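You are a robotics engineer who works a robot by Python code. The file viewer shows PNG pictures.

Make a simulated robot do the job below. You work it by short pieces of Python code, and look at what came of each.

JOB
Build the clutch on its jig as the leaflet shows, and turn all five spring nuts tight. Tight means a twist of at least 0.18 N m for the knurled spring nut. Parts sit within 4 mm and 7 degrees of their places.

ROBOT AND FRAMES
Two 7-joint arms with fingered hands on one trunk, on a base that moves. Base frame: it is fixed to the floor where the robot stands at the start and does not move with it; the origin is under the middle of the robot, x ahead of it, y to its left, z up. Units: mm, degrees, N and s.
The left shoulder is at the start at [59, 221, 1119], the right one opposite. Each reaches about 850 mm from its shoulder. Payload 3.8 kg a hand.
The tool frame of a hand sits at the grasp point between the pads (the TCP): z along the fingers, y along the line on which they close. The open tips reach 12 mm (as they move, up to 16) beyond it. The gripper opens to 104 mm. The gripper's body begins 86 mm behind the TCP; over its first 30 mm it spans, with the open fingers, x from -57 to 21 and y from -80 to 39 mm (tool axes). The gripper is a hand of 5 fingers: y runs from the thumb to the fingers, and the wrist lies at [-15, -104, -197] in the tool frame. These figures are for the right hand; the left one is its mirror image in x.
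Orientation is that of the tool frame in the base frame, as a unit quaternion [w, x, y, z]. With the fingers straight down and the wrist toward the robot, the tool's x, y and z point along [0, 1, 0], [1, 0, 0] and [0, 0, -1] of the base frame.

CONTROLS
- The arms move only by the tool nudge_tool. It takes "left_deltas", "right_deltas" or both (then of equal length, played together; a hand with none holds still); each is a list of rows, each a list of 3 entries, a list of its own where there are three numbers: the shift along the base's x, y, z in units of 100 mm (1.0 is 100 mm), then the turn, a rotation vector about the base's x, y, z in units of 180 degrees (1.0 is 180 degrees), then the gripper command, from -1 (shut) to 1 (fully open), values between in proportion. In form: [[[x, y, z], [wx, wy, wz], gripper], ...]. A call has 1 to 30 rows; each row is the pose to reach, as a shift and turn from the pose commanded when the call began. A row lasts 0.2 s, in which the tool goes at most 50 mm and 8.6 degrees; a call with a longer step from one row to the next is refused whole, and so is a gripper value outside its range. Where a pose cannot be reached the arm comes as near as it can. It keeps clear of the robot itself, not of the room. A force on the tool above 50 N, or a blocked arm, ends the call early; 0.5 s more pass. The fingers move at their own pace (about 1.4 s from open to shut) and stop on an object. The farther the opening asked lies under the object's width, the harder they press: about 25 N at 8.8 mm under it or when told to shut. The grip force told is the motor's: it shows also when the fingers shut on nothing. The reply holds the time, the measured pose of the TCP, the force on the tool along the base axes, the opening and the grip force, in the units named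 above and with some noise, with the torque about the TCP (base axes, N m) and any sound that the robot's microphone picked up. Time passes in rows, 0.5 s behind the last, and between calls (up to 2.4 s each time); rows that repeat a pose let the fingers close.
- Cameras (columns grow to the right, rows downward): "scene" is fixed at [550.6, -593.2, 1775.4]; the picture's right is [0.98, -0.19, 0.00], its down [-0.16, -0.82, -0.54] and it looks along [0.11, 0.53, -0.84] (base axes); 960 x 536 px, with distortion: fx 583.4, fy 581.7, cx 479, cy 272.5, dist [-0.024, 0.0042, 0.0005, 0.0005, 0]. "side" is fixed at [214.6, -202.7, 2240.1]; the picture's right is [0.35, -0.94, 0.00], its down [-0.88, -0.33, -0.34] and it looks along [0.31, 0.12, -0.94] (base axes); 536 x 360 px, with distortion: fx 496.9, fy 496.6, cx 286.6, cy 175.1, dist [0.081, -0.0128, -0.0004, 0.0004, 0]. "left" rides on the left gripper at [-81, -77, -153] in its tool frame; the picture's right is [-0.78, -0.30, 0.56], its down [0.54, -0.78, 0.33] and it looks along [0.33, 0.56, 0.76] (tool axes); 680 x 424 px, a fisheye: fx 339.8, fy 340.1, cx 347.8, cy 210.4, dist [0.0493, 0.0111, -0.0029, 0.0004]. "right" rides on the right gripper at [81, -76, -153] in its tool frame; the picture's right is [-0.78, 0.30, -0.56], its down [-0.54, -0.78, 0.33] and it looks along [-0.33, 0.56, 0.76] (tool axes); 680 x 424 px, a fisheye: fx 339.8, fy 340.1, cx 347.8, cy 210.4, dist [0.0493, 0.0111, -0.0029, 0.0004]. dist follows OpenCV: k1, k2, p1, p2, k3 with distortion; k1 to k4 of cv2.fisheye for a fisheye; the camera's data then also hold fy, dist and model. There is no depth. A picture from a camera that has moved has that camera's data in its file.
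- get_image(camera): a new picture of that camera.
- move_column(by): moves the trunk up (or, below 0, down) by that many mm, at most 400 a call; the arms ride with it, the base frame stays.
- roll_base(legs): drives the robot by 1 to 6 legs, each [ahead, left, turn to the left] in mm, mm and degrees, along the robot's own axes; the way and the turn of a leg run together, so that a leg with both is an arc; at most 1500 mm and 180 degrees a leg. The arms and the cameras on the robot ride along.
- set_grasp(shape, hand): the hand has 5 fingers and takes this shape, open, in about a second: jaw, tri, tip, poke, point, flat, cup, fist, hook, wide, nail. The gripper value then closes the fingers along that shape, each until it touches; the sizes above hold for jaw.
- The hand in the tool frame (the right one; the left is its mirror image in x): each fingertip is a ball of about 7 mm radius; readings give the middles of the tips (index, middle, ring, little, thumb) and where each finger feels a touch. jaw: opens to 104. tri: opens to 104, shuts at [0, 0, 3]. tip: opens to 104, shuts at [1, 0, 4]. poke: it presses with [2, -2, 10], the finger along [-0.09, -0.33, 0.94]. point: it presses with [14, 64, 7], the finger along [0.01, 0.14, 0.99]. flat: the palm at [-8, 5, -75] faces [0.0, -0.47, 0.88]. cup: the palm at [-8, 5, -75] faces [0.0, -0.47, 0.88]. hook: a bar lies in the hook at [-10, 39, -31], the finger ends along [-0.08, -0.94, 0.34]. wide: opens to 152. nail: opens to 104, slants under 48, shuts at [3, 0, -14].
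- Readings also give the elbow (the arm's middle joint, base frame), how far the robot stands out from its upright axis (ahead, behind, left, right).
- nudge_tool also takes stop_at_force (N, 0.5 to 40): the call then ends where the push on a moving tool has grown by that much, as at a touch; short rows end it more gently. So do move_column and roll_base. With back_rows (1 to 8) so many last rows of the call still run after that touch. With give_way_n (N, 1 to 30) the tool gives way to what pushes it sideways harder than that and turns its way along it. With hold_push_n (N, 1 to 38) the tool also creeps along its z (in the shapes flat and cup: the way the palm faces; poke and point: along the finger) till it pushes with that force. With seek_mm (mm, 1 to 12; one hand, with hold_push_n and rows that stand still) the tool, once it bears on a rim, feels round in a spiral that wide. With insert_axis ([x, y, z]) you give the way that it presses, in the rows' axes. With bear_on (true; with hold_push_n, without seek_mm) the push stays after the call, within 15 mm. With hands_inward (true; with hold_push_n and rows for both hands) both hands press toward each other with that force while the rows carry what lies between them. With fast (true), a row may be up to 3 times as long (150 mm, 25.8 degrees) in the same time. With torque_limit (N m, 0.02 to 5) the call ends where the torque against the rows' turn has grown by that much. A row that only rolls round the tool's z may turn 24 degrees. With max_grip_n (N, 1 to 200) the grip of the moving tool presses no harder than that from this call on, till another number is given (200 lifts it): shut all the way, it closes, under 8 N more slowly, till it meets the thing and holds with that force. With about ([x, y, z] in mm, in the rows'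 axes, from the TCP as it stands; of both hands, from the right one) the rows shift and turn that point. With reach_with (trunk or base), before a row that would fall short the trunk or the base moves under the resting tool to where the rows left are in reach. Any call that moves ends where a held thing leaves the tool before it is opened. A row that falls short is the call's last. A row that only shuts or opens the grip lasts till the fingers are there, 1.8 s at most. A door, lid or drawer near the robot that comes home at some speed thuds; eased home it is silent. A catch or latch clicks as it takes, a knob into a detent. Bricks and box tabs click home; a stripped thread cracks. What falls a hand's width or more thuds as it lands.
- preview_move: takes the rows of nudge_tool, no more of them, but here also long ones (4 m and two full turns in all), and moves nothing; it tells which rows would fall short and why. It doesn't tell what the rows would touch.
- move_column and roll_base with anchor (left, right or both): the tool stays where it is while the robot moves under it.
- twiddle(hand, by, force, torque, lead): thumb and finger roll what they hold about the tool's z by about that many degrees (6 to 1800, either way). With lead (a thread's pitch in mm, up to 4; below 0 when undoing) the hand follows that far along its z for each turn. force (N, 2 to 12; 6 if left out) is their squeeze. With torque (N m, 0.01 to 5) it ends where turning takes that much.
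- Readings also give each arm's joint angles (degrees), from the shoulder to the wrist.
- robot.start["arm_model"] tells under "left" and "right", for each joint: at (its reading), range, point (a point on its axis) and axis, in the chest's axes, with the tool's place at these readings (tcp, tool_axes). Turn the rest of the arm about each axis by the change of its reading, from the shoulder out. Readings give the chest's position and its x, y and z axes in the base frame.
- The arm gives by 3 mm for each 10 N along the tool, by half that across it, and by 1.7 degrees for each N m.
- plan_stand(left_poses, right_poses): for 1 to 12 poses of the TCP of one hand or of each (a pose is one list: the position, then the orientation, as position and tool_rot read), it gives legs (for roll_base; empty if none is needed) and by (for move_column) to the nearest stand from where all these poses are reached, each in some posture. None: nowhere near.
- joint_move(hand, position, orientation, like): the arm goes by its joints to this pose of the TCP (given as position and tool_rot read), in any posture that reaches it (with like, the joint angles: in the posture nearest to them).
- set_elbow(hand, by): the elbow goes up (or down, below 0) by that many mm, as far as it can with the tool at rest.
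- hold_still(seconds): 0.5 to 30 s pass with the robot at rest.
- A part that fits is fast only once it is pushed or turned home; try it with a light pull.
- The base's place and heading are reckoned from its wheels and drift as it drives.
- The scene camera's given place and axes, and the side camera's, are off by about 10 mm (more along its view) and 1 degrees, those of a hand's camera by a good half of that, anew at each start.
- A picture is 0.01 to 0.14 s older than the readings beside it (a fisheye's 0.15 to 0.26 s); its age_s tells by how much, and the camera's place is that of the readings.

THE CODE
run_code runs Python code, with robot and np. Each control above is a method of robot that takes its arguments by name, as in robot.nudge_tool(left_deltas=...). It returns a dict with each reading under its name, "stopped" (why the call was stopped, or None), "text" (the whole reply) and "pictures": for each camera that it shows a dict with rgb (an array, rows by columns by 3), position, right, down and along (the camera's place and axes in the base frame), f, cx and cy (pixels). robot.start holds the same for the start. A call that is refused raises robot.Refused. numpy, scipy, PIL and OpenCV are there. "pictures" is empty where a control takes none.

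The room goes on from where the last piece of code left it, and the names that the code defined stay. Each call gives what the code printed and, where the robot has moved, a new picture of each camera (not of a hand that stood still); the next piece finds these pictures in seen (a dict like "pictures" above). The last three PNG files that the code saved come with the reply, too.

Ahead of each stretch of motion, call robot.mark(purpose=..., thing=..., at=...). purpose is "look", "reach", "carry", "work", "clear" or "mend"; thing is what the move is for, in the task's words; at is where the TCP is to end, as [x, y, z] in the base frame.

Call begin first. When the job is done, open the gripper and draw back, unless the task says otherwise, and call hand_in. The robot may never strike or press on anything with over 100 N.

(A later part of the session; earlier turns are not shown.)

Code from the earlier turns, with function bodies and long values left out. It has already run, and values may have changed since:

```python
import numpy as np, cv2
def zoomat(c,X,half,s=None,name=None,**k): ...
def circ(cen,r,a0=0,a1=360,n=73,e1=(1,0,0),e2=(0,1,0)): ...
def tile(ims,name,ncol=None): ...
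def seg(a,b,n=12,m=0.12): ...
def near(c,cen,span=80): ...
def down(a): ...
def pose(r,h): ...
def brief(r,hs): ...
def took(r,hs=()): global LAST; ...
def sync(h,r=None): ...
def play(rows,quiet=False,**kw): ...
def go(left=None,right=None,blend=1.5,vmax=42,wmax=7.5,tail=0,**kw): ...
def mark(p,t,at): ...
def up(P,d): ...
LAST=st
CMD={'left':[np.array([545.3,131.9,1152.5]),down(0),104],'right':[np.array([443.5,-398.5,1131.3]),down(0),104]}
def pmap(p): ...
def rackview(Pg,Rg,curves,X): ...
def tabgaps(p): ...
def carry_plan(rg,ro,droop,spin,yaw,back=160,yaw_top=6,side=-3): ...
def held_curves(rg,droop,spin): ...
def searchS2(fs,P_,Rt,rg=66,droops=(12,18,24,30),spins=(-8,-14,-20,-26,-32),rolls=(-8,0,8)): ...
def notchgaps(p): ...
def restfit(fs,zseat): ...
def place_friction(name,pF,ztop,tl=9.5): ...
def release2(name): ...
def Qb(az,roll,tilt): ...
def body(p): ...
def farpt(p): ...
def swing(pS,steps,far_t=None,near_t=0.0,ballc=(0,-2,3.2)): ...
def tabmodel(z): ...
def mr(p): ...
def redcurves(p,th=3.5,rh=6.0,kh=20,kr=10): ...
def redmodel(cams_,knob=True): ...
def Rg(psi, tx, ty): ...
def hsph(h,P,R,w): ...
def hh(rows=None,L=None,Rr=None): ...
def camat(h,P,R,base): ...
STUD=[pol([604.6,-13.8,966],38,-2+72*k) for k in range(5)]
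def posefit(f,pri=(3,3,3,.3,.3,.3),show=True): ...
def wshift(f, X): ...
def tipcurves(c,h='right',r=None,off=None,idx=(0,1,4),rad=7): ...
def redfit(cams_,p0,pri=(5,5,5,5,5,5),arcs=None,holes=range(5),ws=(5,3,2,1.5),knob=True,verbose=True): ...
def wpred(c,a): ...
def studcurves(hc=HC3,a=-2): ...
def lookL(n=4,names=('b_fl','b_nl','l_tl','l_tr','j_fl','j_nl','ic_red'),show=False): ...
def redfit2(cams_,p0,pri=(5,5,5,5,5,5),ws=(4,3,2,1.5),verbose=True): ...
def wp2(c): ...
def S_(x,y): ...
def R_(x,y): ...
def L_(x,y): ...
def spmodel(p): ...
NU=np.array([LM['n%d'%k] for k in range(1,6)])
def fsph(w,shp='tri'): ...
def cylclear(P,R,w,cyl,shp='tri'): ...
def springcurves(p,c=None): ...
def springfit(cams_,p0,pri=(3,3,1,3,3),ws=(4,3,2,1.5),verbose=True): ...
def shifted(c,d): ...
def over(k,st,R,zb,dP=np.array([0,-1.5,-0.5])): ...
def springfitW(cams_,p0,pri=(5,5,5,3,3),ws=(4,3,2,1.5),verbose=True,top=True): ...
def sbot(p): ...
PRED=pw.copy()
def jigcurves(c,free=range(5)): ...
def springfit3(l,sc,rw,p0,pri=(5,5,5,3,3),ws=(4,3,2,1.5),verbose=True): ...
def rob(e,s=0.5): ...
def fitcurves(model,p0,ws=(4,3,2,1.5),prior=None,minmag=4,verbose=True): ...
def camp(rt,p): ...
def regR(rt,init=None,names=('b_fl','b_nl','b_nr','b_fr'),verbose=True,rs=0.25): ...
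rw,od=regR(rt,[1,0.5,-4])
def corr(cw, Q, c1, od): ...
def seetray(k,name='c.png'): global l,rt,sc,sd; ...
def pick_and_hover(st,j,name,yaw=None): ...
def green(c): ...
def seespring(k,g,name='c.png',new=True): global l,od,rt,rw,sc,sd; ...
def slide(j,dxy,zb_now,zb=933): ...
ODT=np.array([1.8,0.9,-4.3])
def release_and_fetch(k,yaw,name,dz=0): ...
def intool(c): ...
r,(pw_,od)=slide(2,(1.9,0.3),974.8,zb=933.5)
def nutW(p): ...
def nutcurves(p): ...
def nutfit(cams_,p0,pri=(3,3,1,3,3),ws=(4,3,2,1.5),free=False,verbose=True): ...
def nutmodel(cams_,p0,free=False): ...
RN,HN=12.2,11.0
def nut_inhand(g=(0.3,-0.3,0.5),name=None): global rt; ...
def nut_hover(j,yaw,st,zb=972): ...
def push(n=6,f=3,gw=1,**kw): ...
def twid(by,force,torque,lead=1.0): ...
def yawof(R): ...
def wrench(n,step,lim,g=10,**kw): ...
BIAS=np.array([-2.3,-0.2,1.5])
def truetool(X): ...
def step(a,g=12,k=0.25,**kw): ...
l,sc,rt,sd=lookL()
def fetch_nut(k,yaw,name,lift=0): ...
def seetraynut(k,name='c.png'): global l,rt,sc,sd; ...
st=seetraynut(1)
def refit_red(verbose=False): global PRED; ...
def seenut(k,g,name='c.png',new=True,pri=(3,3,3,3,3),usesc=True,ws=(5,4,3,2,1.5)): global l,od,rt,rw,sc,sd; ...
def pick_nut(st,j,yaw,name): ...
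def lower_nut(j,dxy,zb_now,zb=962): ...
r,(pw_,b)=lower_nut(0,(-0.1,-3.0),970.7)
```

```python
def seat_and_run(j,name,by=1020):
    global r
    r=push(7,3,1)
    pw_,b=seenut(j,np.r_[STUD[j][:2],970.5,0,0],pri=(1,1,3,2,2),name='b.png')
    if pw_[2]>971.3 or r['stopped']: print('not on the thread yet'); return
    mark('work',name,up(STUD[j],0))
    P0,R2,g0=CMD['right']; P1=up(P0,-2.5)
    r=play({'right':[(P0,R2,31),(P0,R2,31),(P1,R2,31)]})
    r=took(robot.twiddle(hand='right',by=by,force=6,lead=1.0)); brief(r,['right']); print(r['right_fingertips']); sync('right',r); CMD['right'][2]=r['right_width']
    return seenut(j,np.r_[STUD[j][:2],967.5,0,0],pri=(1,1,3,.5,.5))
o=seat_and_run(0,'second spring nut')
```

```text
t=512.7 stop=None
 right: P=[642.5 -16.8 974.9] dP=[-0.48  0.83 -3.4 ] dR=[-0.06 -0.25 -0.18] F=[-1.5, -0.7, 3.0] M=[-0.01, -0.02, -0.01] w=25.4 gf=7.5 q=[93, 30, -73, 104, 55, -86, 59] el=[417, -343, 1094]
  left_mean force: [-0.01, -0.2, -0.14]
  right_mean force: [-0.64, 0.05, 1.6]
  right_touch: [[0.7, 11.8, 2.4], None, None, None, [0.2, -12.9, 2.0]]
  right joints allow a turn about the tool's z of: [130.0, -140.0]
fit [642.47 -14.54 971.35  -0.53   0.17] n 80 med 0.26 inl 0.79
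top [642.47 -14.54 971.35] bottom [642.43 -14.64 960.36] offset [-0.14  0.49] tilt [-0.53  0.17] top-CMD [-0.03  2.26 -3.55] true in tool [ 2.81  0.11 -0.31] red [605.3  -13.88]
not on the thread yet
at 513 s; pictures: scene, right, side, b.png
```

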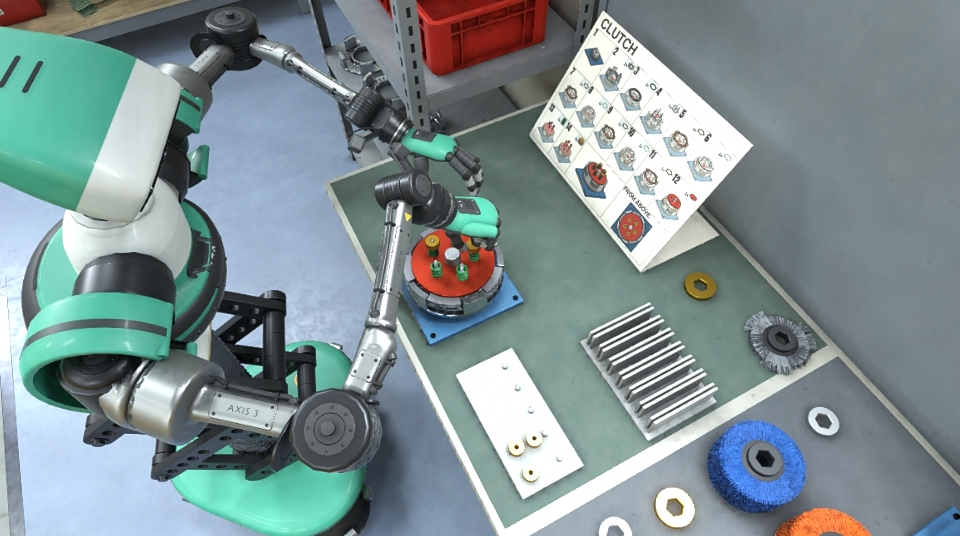

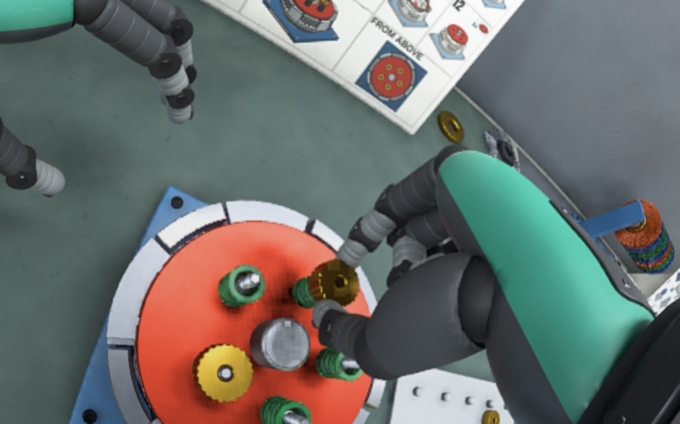

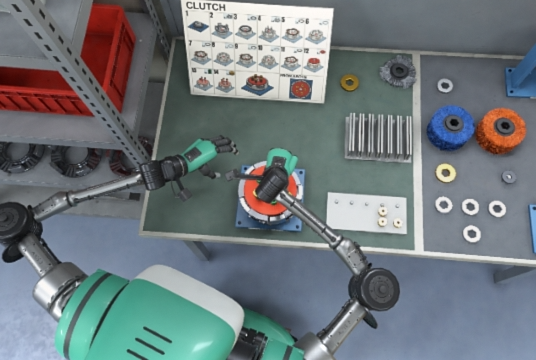

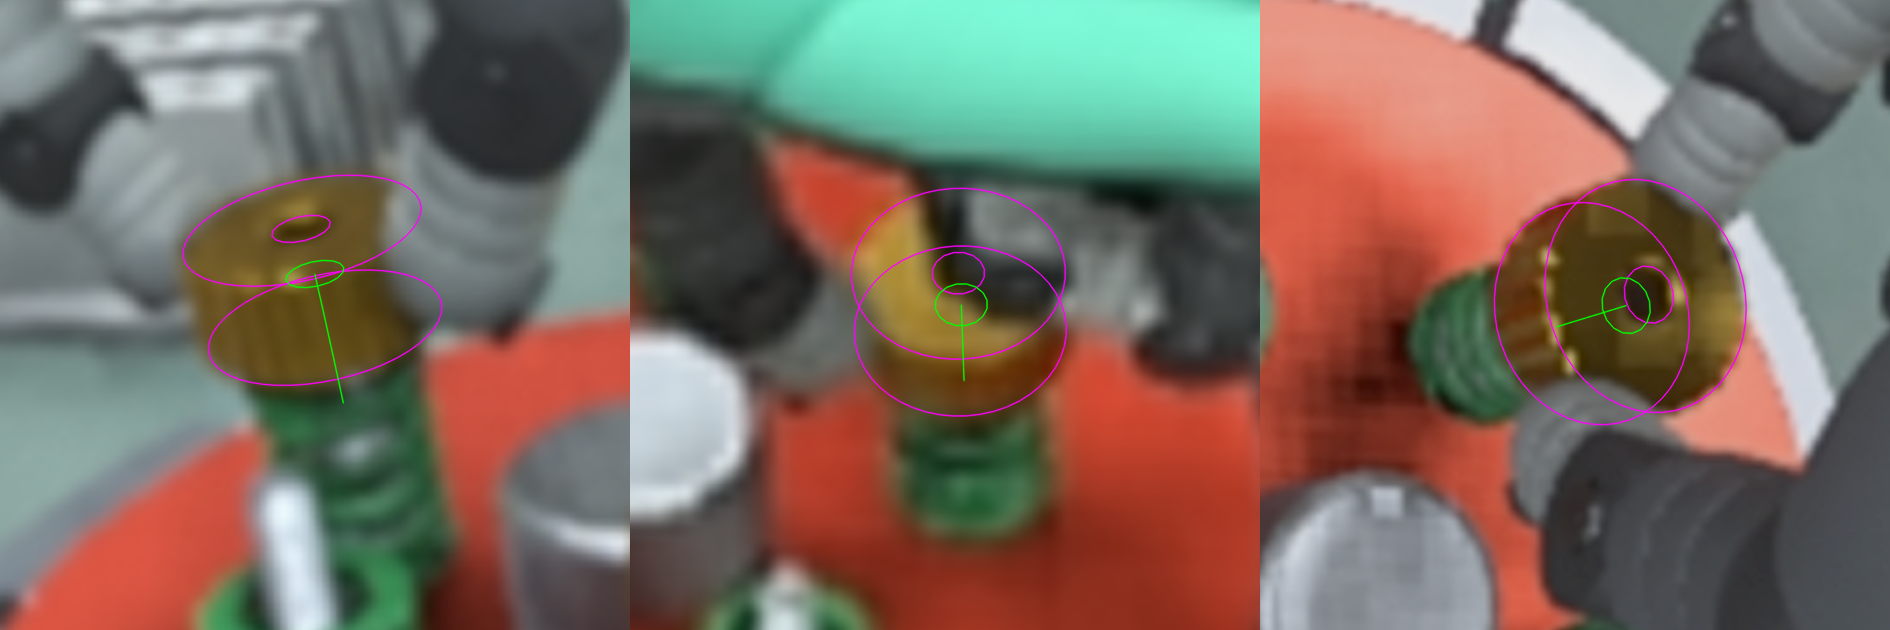

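```python
def run_down(j,name,by=1080,dz=2.5,sh=(0,0)):
    global r
    mark('work',name,up(STUD[j],0))
    P0,R2,g0=CMD['right']; P1=up(P0,-dz)+R2@np.array([sh[0],sh[1],0])
    r=play({'right':[(P0,R2,31),(P0,R2,31),(P1,R2,31)]})
    r=took(robot.twiddle(hand='right',by=by,force=6,lead=1.0)); brief(r,['right']); print(r['right_fingertips']); sync('right',r); CMD['right'][2]=r['right_width']
    return seenut(j,np.r_[STUD[j][:2],968,0,0],pri=(1,1,3,.5,.5))
o=run_down(0,'second spring nut',sh=(0.5,-0.5))
```

```text
t=514.4 stop=None
 right: P=[642.7 -16.8 972. ] dP=[ 0.78 -0.41 -0.4 ] dR=[0.07 0.09 0.  ] F=[-0.3, 0.5, 0.2] M=[-0.01, 0.0, 0.01] w=33.1 gf=0.1 q=[93, 30, -73, 104, 54, -85, 60] el=[415, -345, 1092]
  right joints allow a turn about the tool's z of: [130.0, -140.0]
t=568.4 stop=it turns too hard, or the strokes slip, at about 0.12 N m
 right: P=[641.9 -16.4 969.4] dP=[-0.02 -0.01 -3.  ] dR=[0.07 0.09 0.  ] F=[-0.2, 0.3, -0.2] M=[-0.03, 0.02, -0.02] w=32.3 gf=0.0 q=[92, 30, -74, 104, 54, -85, 60] el=[413, -346, 1092]
  left_mean force: [0.09, 0.13, 0.05]
  right_mean force: [0.53, -0.08, 0.15]
  fingers rolled: 1071.0
  strokes: 26
[[4.8, 21.8, 3.8], [-8.3, -3.4, -52.0], [-25.3, -6.2, -57.8], [-35.9, -7.3, -65.0], [-5.0, -21.8, 2.9]]
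fit [642.44 -15.42 967.15  -0.07  -0.1 ] n 82 med 0.19 inl 0.79
top [642.44 -15.42 967.15] bottom [642.46 -15.43 956.15] offset [-0.11 -0.3 ] tilt [-0.07 -0.1 ] top-CMD [ 0.54  0.98 -2.25] true in tool [ 1.84  1.17 -1.8 ] red [605.   -14.02]
at 568 s; pictures: scene, right, side, c.png
```

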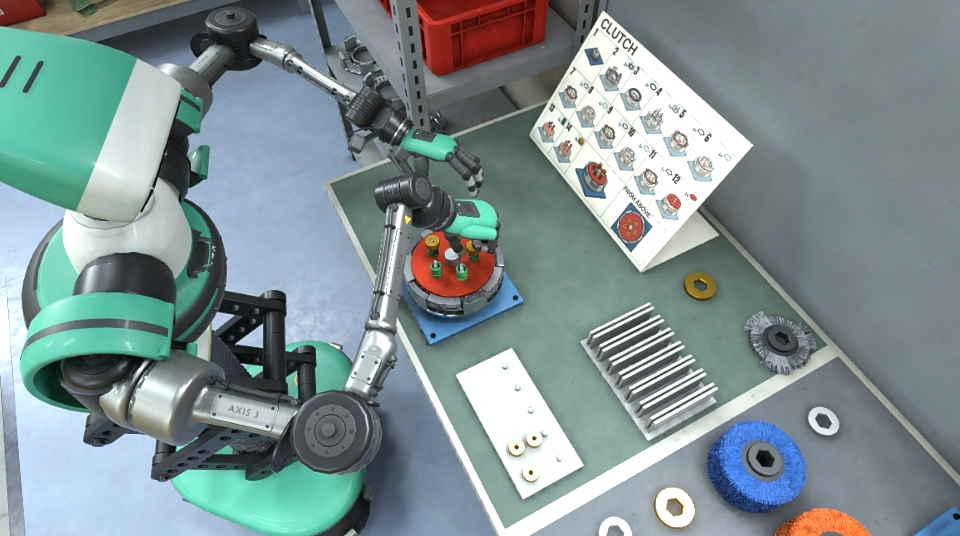

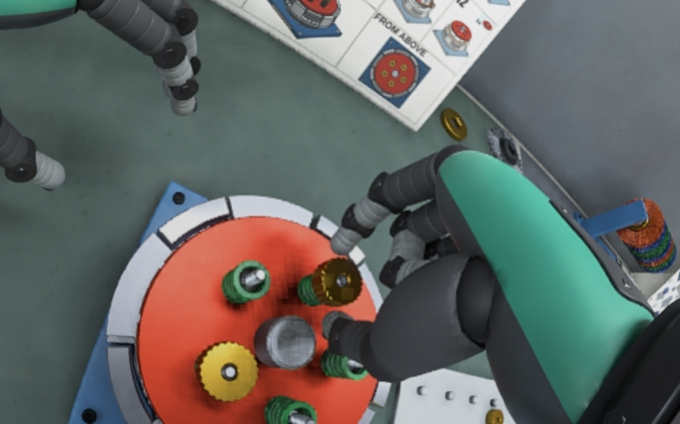

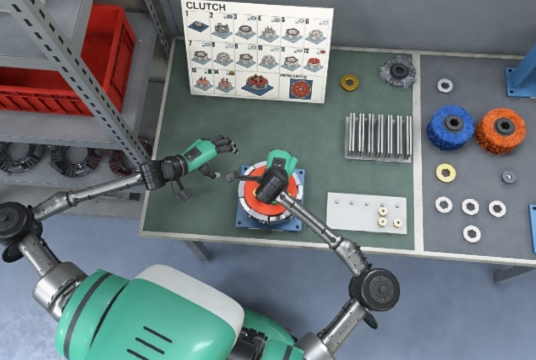

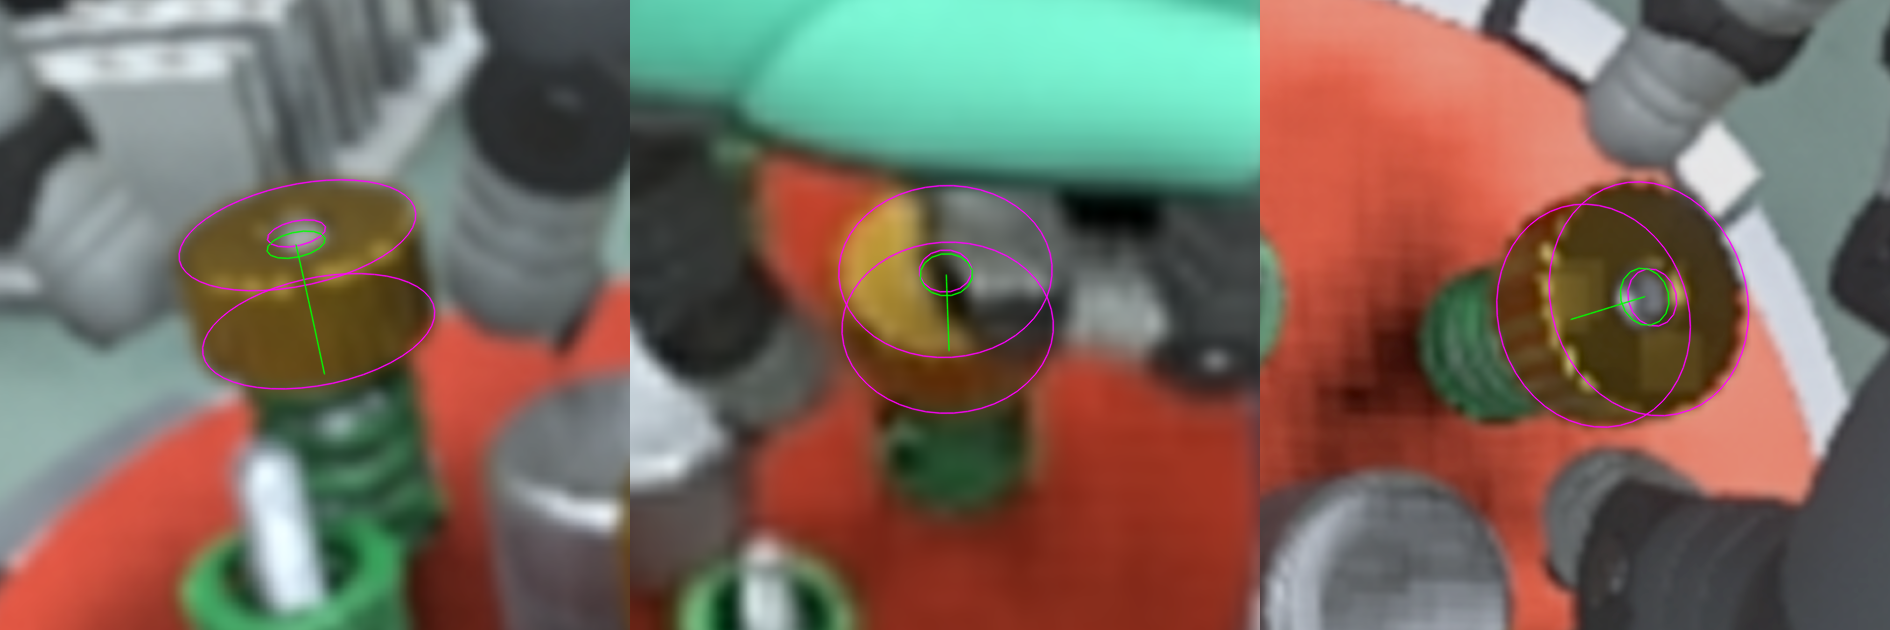

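```python
r=fetch_nut(4,12,'third spring nut',lift=24)
st=seetraynut(4)
```

```text
t=572.5 stop=None
 right: P=[ 657.2 -381.1  887. ] dP=[-0.91  1.28  0.64] dR=[-0.27  0.22  0.02] F=[0.2, 0.0, -0.9] M=[0.0, 0.0, -0.02] w=36.0 gf=0.1 q=[74, 77, -65, 98, 78, -54, 9] el=[240, -500, 1088]
  left_mean force: [0.06, -0.03, -0.48]
  right_mean force: [0.26, -0.06, -0.41]
  right joints allow a turn about the tool's z of: [180.0, -110.0]
fit [ 655.98 -381.04  870.85    0.      0.  ] n 54 med 0.35 inl 0.81
nut top in tool [-0.25 -0.65 14.79] world-reading [ 3.43 -0.93 -4.29]
at 573 s; pictures: scene, right, side, c.png
```

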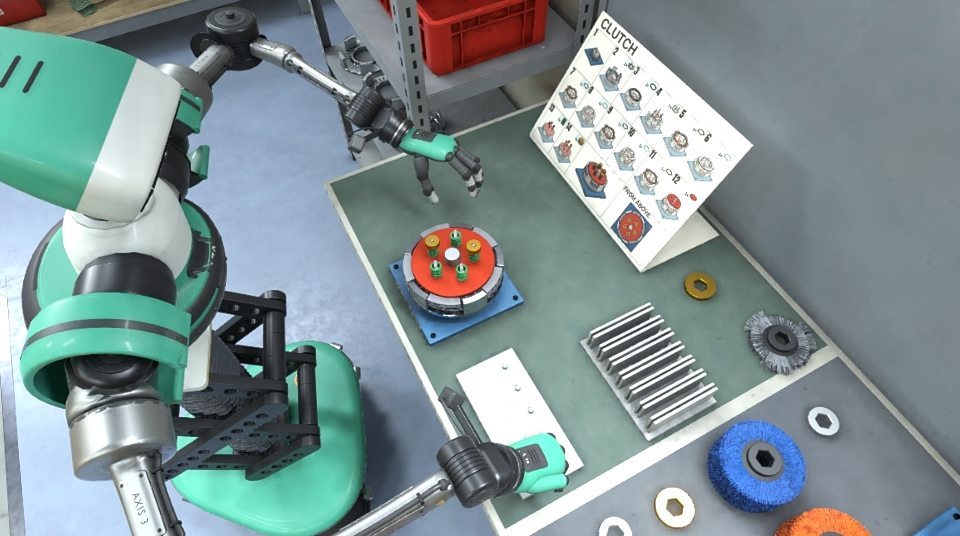

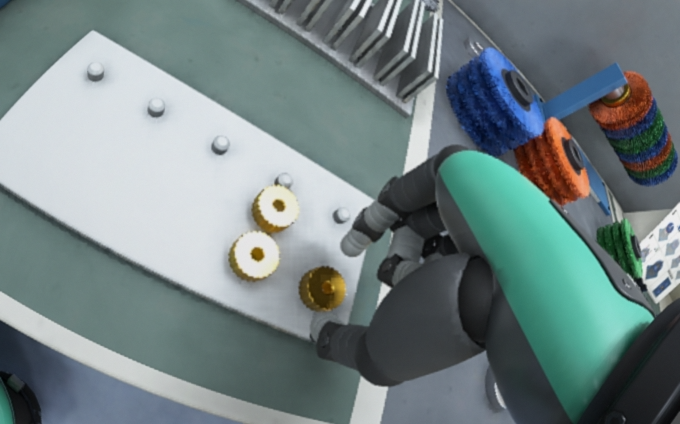

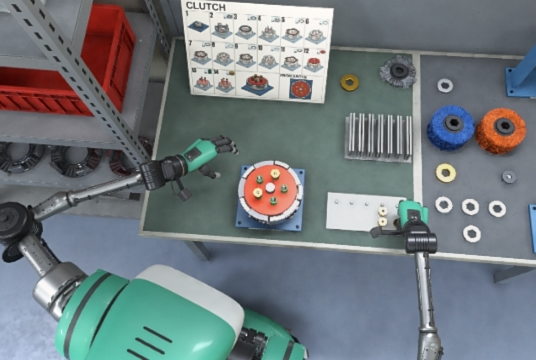

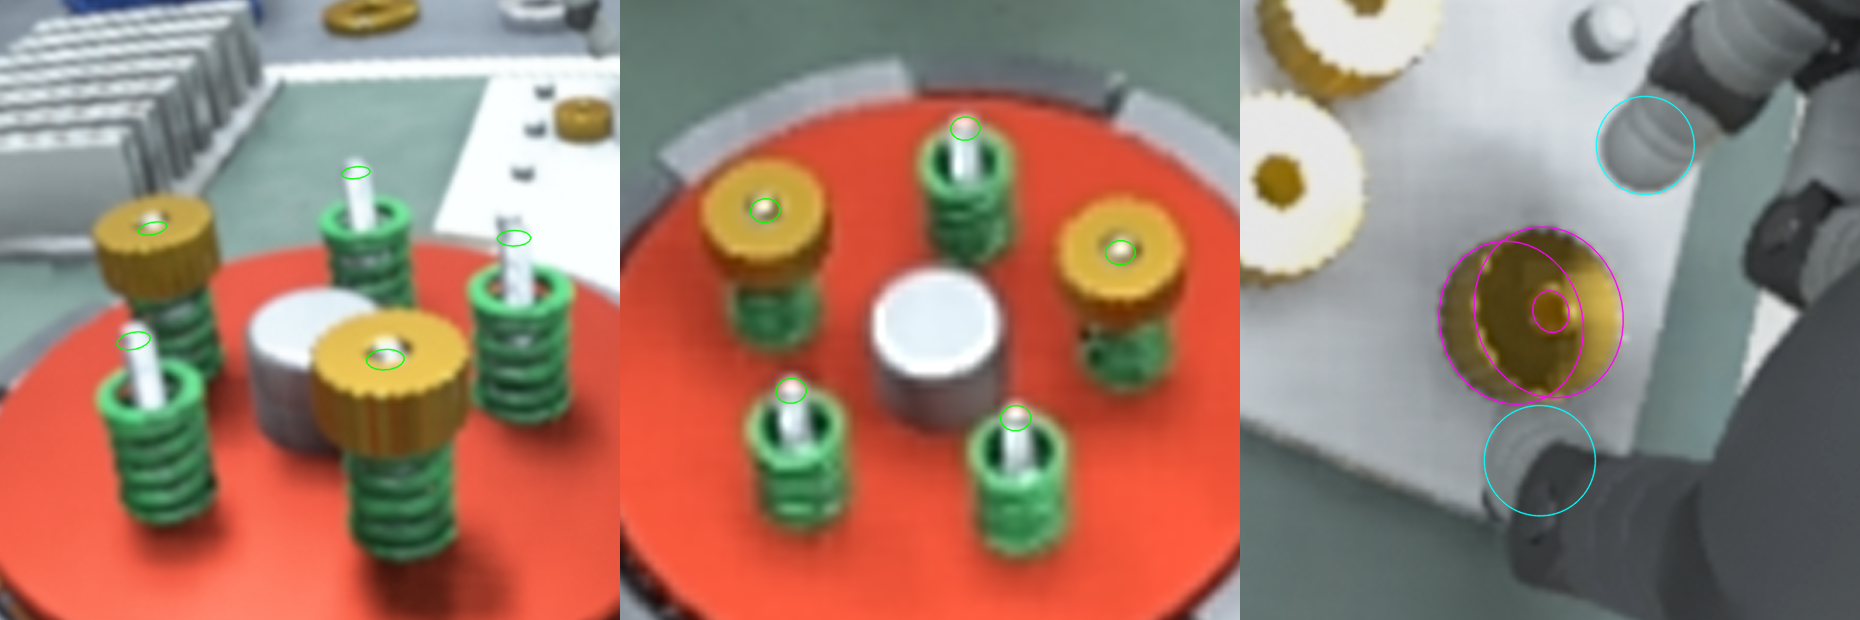

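```python
def pick_nut(st,j,yaw,name,wc=(-0.3,1.5,-4.0)):
    R1=CMD['right'][1]; P1=CMD['right'][0]+R1@(st-np.array([0.3,-0.3,0]))
    r=go(right=[(up(P1,5),None,35,5),(up(P1,-2),None,33,3)],blend=1,stop_at_force=1.5)
    P1=up(CMD['right'][0],0.3)
    r=play({'right':[(P1,R1,27),(P1,R1,12),(P1,R1,12)]},max_grip_n=8); t=r.get('right_touch')
    if r['stopped'] or t is None or t[0] is None or t[4] is None or not 21<t[0][1]-t[4][1]<28: print('check grip'); return None
    mark('carry',name,up(STUD[j],4))
    R2=down(yaw); Pv=np.r_[STUD[j][:2],973+HN]-np.array(wc)
    wp=[(up(P1,16),None,None,9),(P1+[0,12,60],None,None),([0.8*Pv[0]+0.2*P1[0],-115,1000],R2,None),(up(Pv,10),None,None),(Pv,None,None,8)]
    r=go(right=wp,vmax=38,tail=2)
    return seenut(j,np.r_[STUD[j][:2],984,0,0])
o=pick_nut(st,4,10,'third spring nut')
```

```text
t=574.7 stop=stopped in row 6 (right hand): the force on the tool changed by as much as was asked; the commanded pose now lies on the row's line, as far along as the tool got
 right: P=[ 658.3 -380.7  871.5] dP=[0.42 2.29 1.93] dR=[-0.25  0.06  0.02] F=[-0.6, 1.1, 1.6] M=[0.01, -0.03, -0.02] w=32.3 gf=0.1 q=[72, 76, -66, 97, 78, -51, 10] el=[244, -498, 1082]
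  right_touch: [[2.7, 25.8, 12.4], None, None, None, None]
  right joints allow a turn about the tool's z of: [180.0, -100.0]
  stopped in row 6 (right hand): the force on the tool changed by as much as was asked; the commanded pose now lies on the row's line, as far along as the tool got
t=575.9 stop=None
 right: P=[ 658.2 -381.9  871.2] dP=[-0.1 -1.2 -0.6] dR=[-0.27  0.22  0.02] F=[-0.2, -0.5, -0.4] M=[-0.02, 0.0, 0.01] w=24.6 gf=8.2 q=[72, 76, -66, 97, 78, -52, 9] el=[240, -498, 1083]
  left_mean force: [-0.27, 0.22, -0.06]
  right_mean force: [-0.32, -0.17, -0.28]
  right_touch: [[1.8, 12.1, 3.2], None, None, None, [-0.4, -12.5, 2.3]]
  right joints allow a turn about the tool's z of: [180.0, -100.0]
t=579.4 stop=None
 right: P=[614.5 -54.1 986.8] dP=[-0.87 -2.27 -1.2 ] dR=[ 0.09 -0.07  0.3 ] F=[0.6, 0.4, -0.6] M=[0.01, 0.0, -0.02] w=24.5 gf=7.6 q=[90, 38, -68, 113, 56, -89, 58] el=[397, -375, 1086]
  left_mean force: [-0.49, 0.09, 0.07]
  right_mean force: [0.45, -0.17, -0.65]
  right_touch: [[0.3, 12.1, 2.9], None, None, None, [-0.2, -12.3, 2.2]]
  right joints allow a turn about the tool's z of: [150.0, -190.0]
fit [615.83 -53.75 981.93   0.71  -0.54] n 94 med 0.25 inl 0.79
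top [615.83 -53.75 981.93] bottom [615.93 -53.61 970.93] offset [ 0.86 -3.28] tilt [ 0.71 -0.54] top-CMD [ 0.45 -1.92 -6.07] true in tool [0.88 0.33 1.58] red [605.   -13.96]
at 579 s; pictures: scene, right, side, c.png
```

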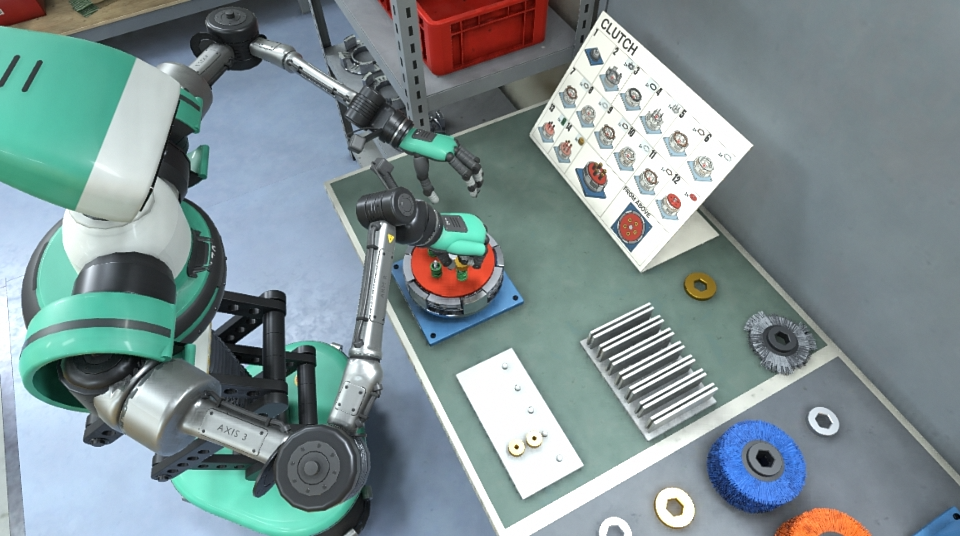

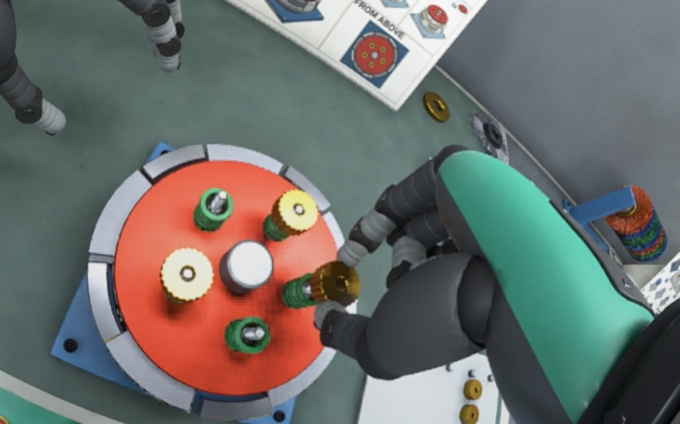

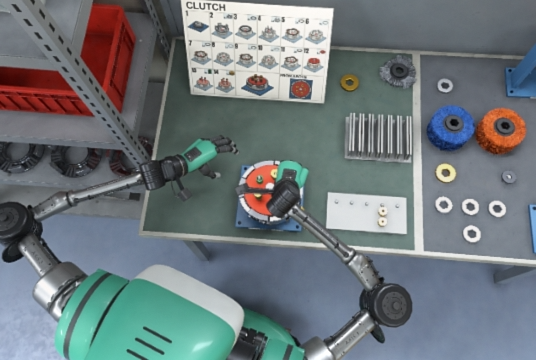

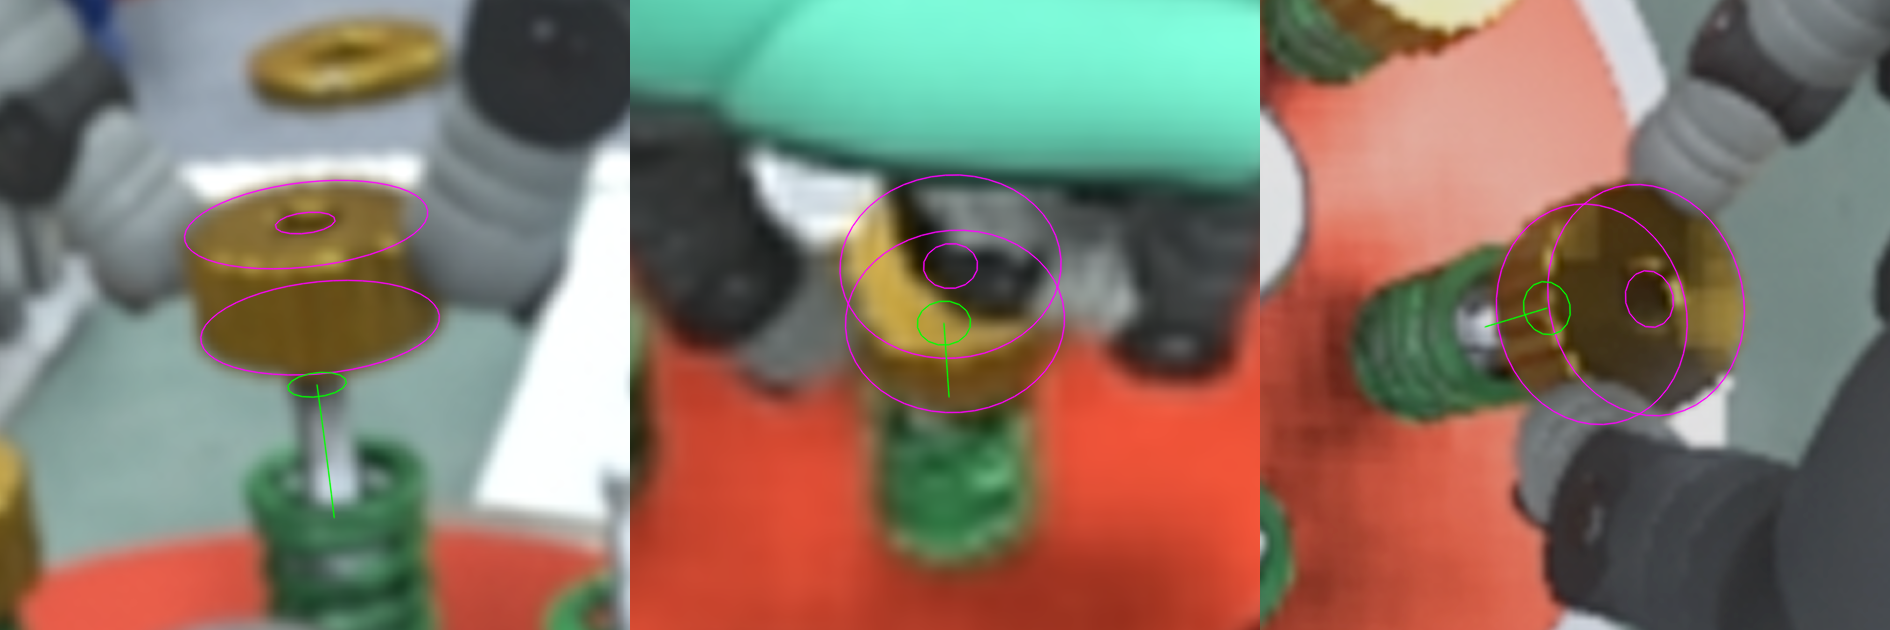

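```python
r,(pw_,b)=lower_nut(4,(-0.8,3.1),970.9)
if not r['stopped'] and b[2]<964.5:
    r=push(7,3,1)
    pw_,b=seenut(4,np.r_[STUD[4][:2],970.5,0,0],pri=(1,1,3,2,2))
```

```text
t=580.9 stop=None
 right: P=[616.  -51.3 979.2] dP=[ 1.43 -2.57  0.1 ] dR=[ 0.01 -0.16  0.39] F=[0.6, -0.1, -0.2] M=[0.01, 0.02, -0.02] w=24.5 gf=8.1 q=[89, 38, -68, 113, 55, -88, 58] el=[397, -376, 1082]
  right_touch: [[0.4, 12.3, 3.1], None, None, None, [0.0, -13.3, 2.6]]
  right joints allow a turn about the tool's z of: [140.0, -190.0]
fit [614.73 -49.78 973.77  -0.74  -0.48] n 90 med 0.34 inl 0.69
top [614.73 -49.78 973.77] bottom [614.82 -49.92 962.77] offset [-0.25  0.41] tilt [-0.74 -0.48] top-CMD [ 0.16 -1.05 -5.33] true in tool [1.06 0.08 1.73] red [604.98 -13.9 ]
t=582.5 stop=None
 right: P=[615.5 -49.8 975.1] dP=[ 0.93 -1.07 -4.  ] dR=[ 0.01 -0.16  0.39] F=[-0.9, -0.4, 2.5] M=[0.0, -0.01, 0.02] w=24.3 gf=7.9 q=[89, 38, -68, 113, 54, -88, 59] el=[395, -375, 1077]
  left_mean force: [-0.09, 0.1, 0.04]
  right_mean force: [-1.04, -0.7, 1.3]
  right_touch: [[0.5, 11.8, 2.6], None, None, None, [0.1, -12.8, 1.4]]
  right joints allow a turn about the tool's z of: [140.0, -190.0]
fit [615.1  -50.24 971.15  -0.2    0.27] n 80 med 0.23 inl 0.74
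top [615.1  -50.24 971.15] bottom [615.05 -50.28 960.15] offset [-0.03  0.05] tilt [-0.2   0.27] top-CMD [-0.4  -0.44 -3.95] true in tool [ 0.93 -0.12  1.14] red [605.1  -13.96]
at 583 s; pictures: scene, right, side, c.png
```

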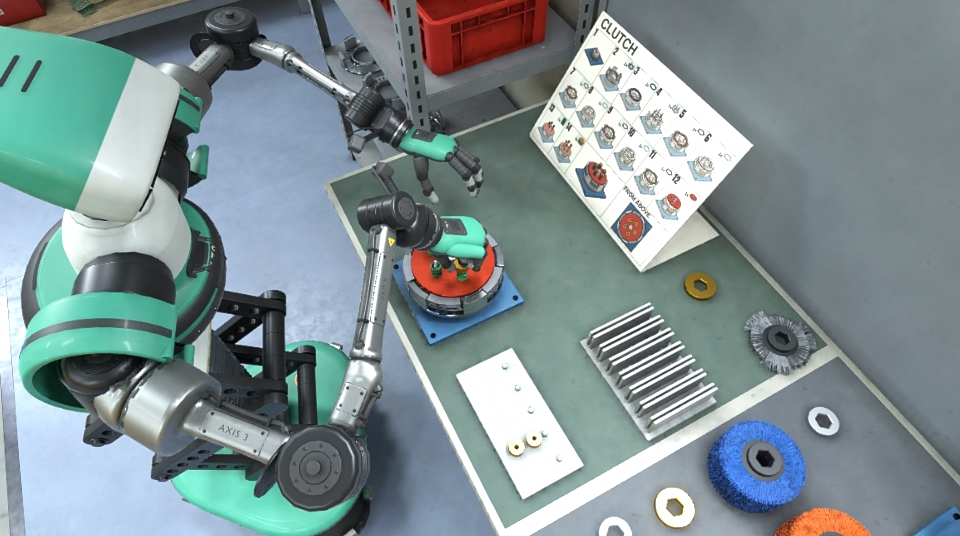

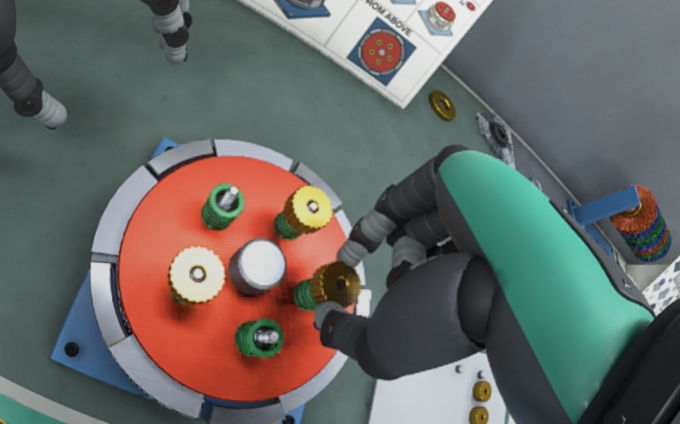

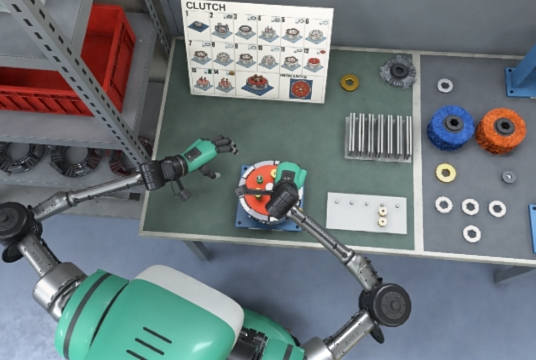

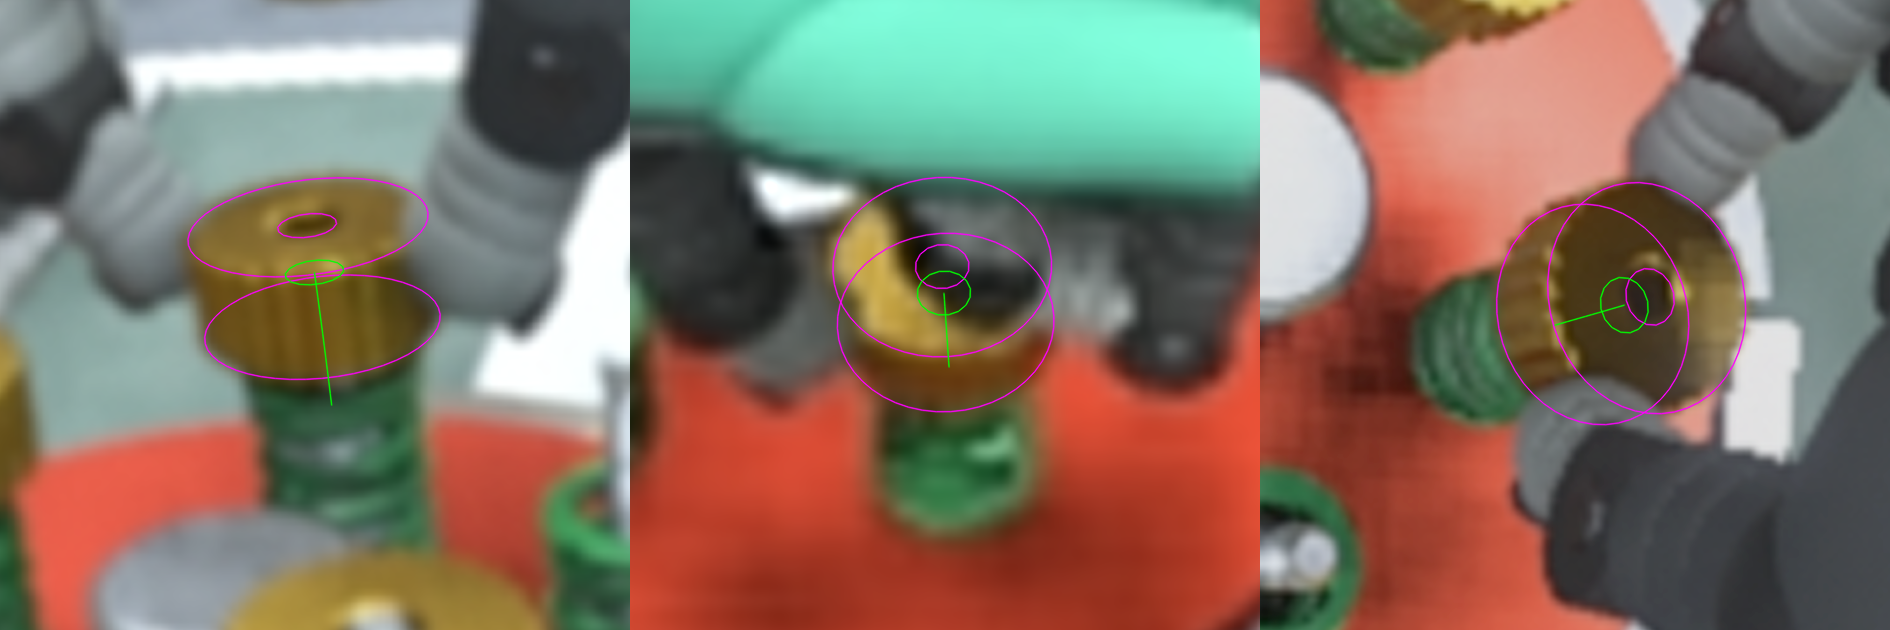

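```python
o=run_down(4,'third spring nut',by=1150,sh=(0,-0.4))
```

```text
t=584.2 stop=None
 right: P=[613.9 -51.2 971.9] dP=[-1.21 -1.33 -0.7 ] dR=[ 0.    0.   -0.09] F=[1.0, 0.6, -0.1] M=[-0.03, 0.05, 0.02] w=33.1 gf=0.0 q=[88, 38, -69, 113, 54, -88, 59] el=[393, -381, 1078]
  right joints allow a turn about the tool's z of: [140.0, -190.0]
t=648.1 stop=None
 right: P=[615.5 -47.9 968.9] dP=[ 0.39  1.97 -3.7 ] dR=[ -0.11  -0.02 -35.81] F=[0.5, 0.6, 0.2] M=[-0.03, 0.0, 0.0] w=28.7 gf=0.1 q=[83, 23, -64, 106, 39, -115, 86] el=[420, -310, 1046]
  left_mean force: [0.08, -0.15, 0.13]
  right_mean force: [0.9, 1.19, 0.0]
  fingers rolled: 1150.0
  strokes: 27
[[1.0, 22.1, 4.5], [-6.9, -3.9, -47.5], [-25.0, -6.8, -57.7], [-36.1, -7.6, -62.4], [0.0, -22.8, 2.8]]
fit [614.46 -50.18 967.09  -0.09  -0.11] n 67 med 0.21 inl 0.93
top [614.46 -50.18 967.09] bottom [614.48 -50.19 956.09] offset [-0.59  0.14] tilt [-0.09 -0.11] top-CMD [-1.04 -2.28 -1.81] true in tool [-1.6   0.44 -2.49] red [605.11 -13.99]
at 648 s; pictures: scene, right, side, c.png
```

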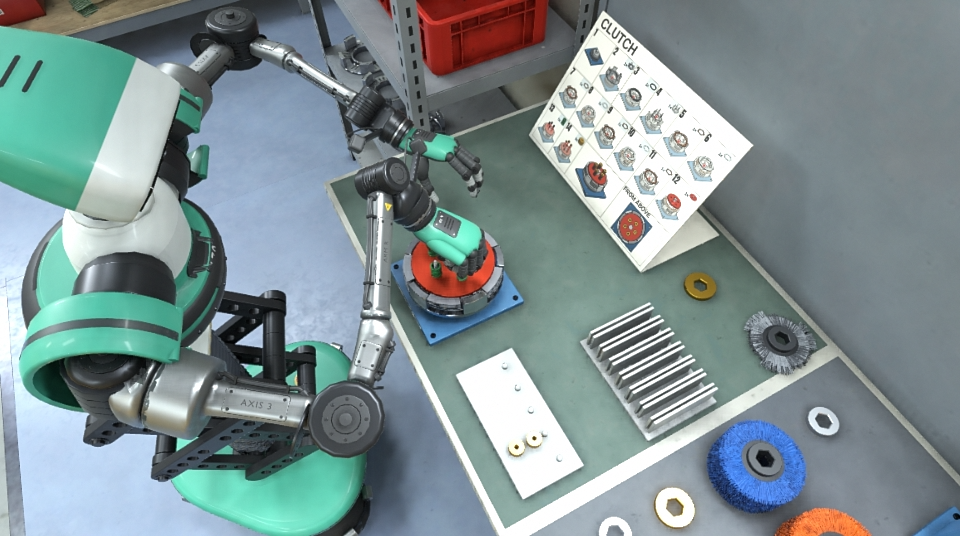

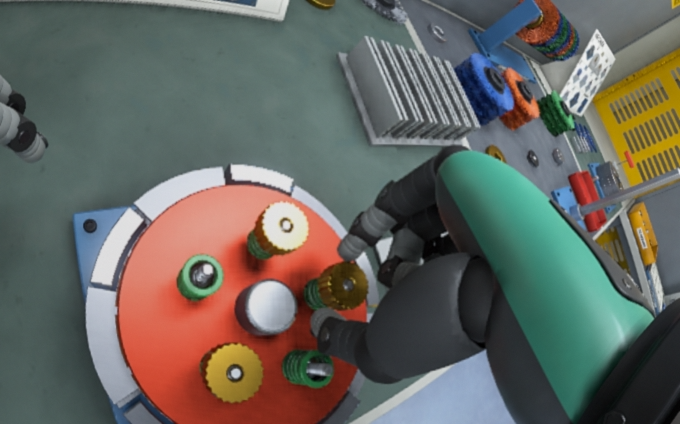

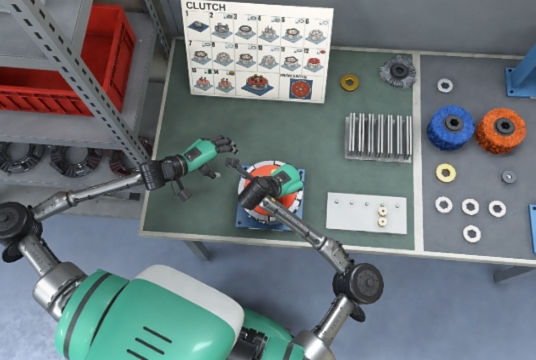

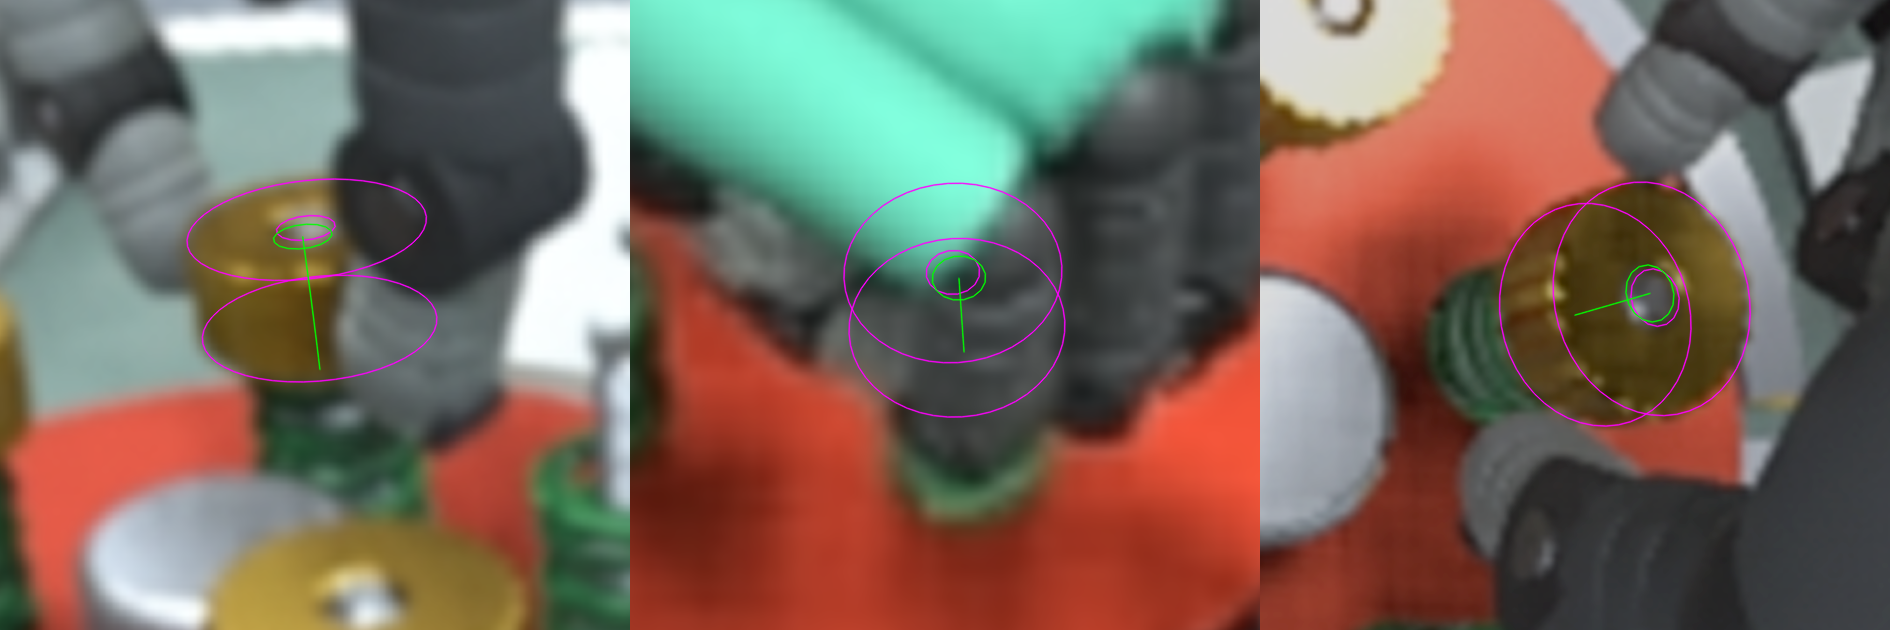

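```python
r=fetch_nut(3,84,'fourth spring nut',lift=24)
st=seetraynut(3)
```

```text
t=653.8 stop=None
 right: P=[ 645.3 -340.8  886.2] dP=[-0.43 -0.77 -0.14] dR=[-0.22  0.13  0.16] F=[-0.4, 0.4, 0.5] M=[0.02, 0.0, -0.02] w=37.0 gf=0.0 q=[75, 57, -56, 67, 108, -88, -77] el=[323, -451, 1059]
  left_mean force: [-0.2, -0.06, 0.24]
  right_mean force: [-0.1, 0.24, 0.06]
  right joints allow a turn about the tool's z of: [240.0, -90.0]
fit [ 645.51 -340.65  870.83   -0.      0.  ] n 50 med 0.32 inl 0.72
nut top in tool [ 0.69  1.17 14.13] world-reading [ 1.52  1.02 -4.29]
at 654 s; pictures: scene, right, side, c.png
```

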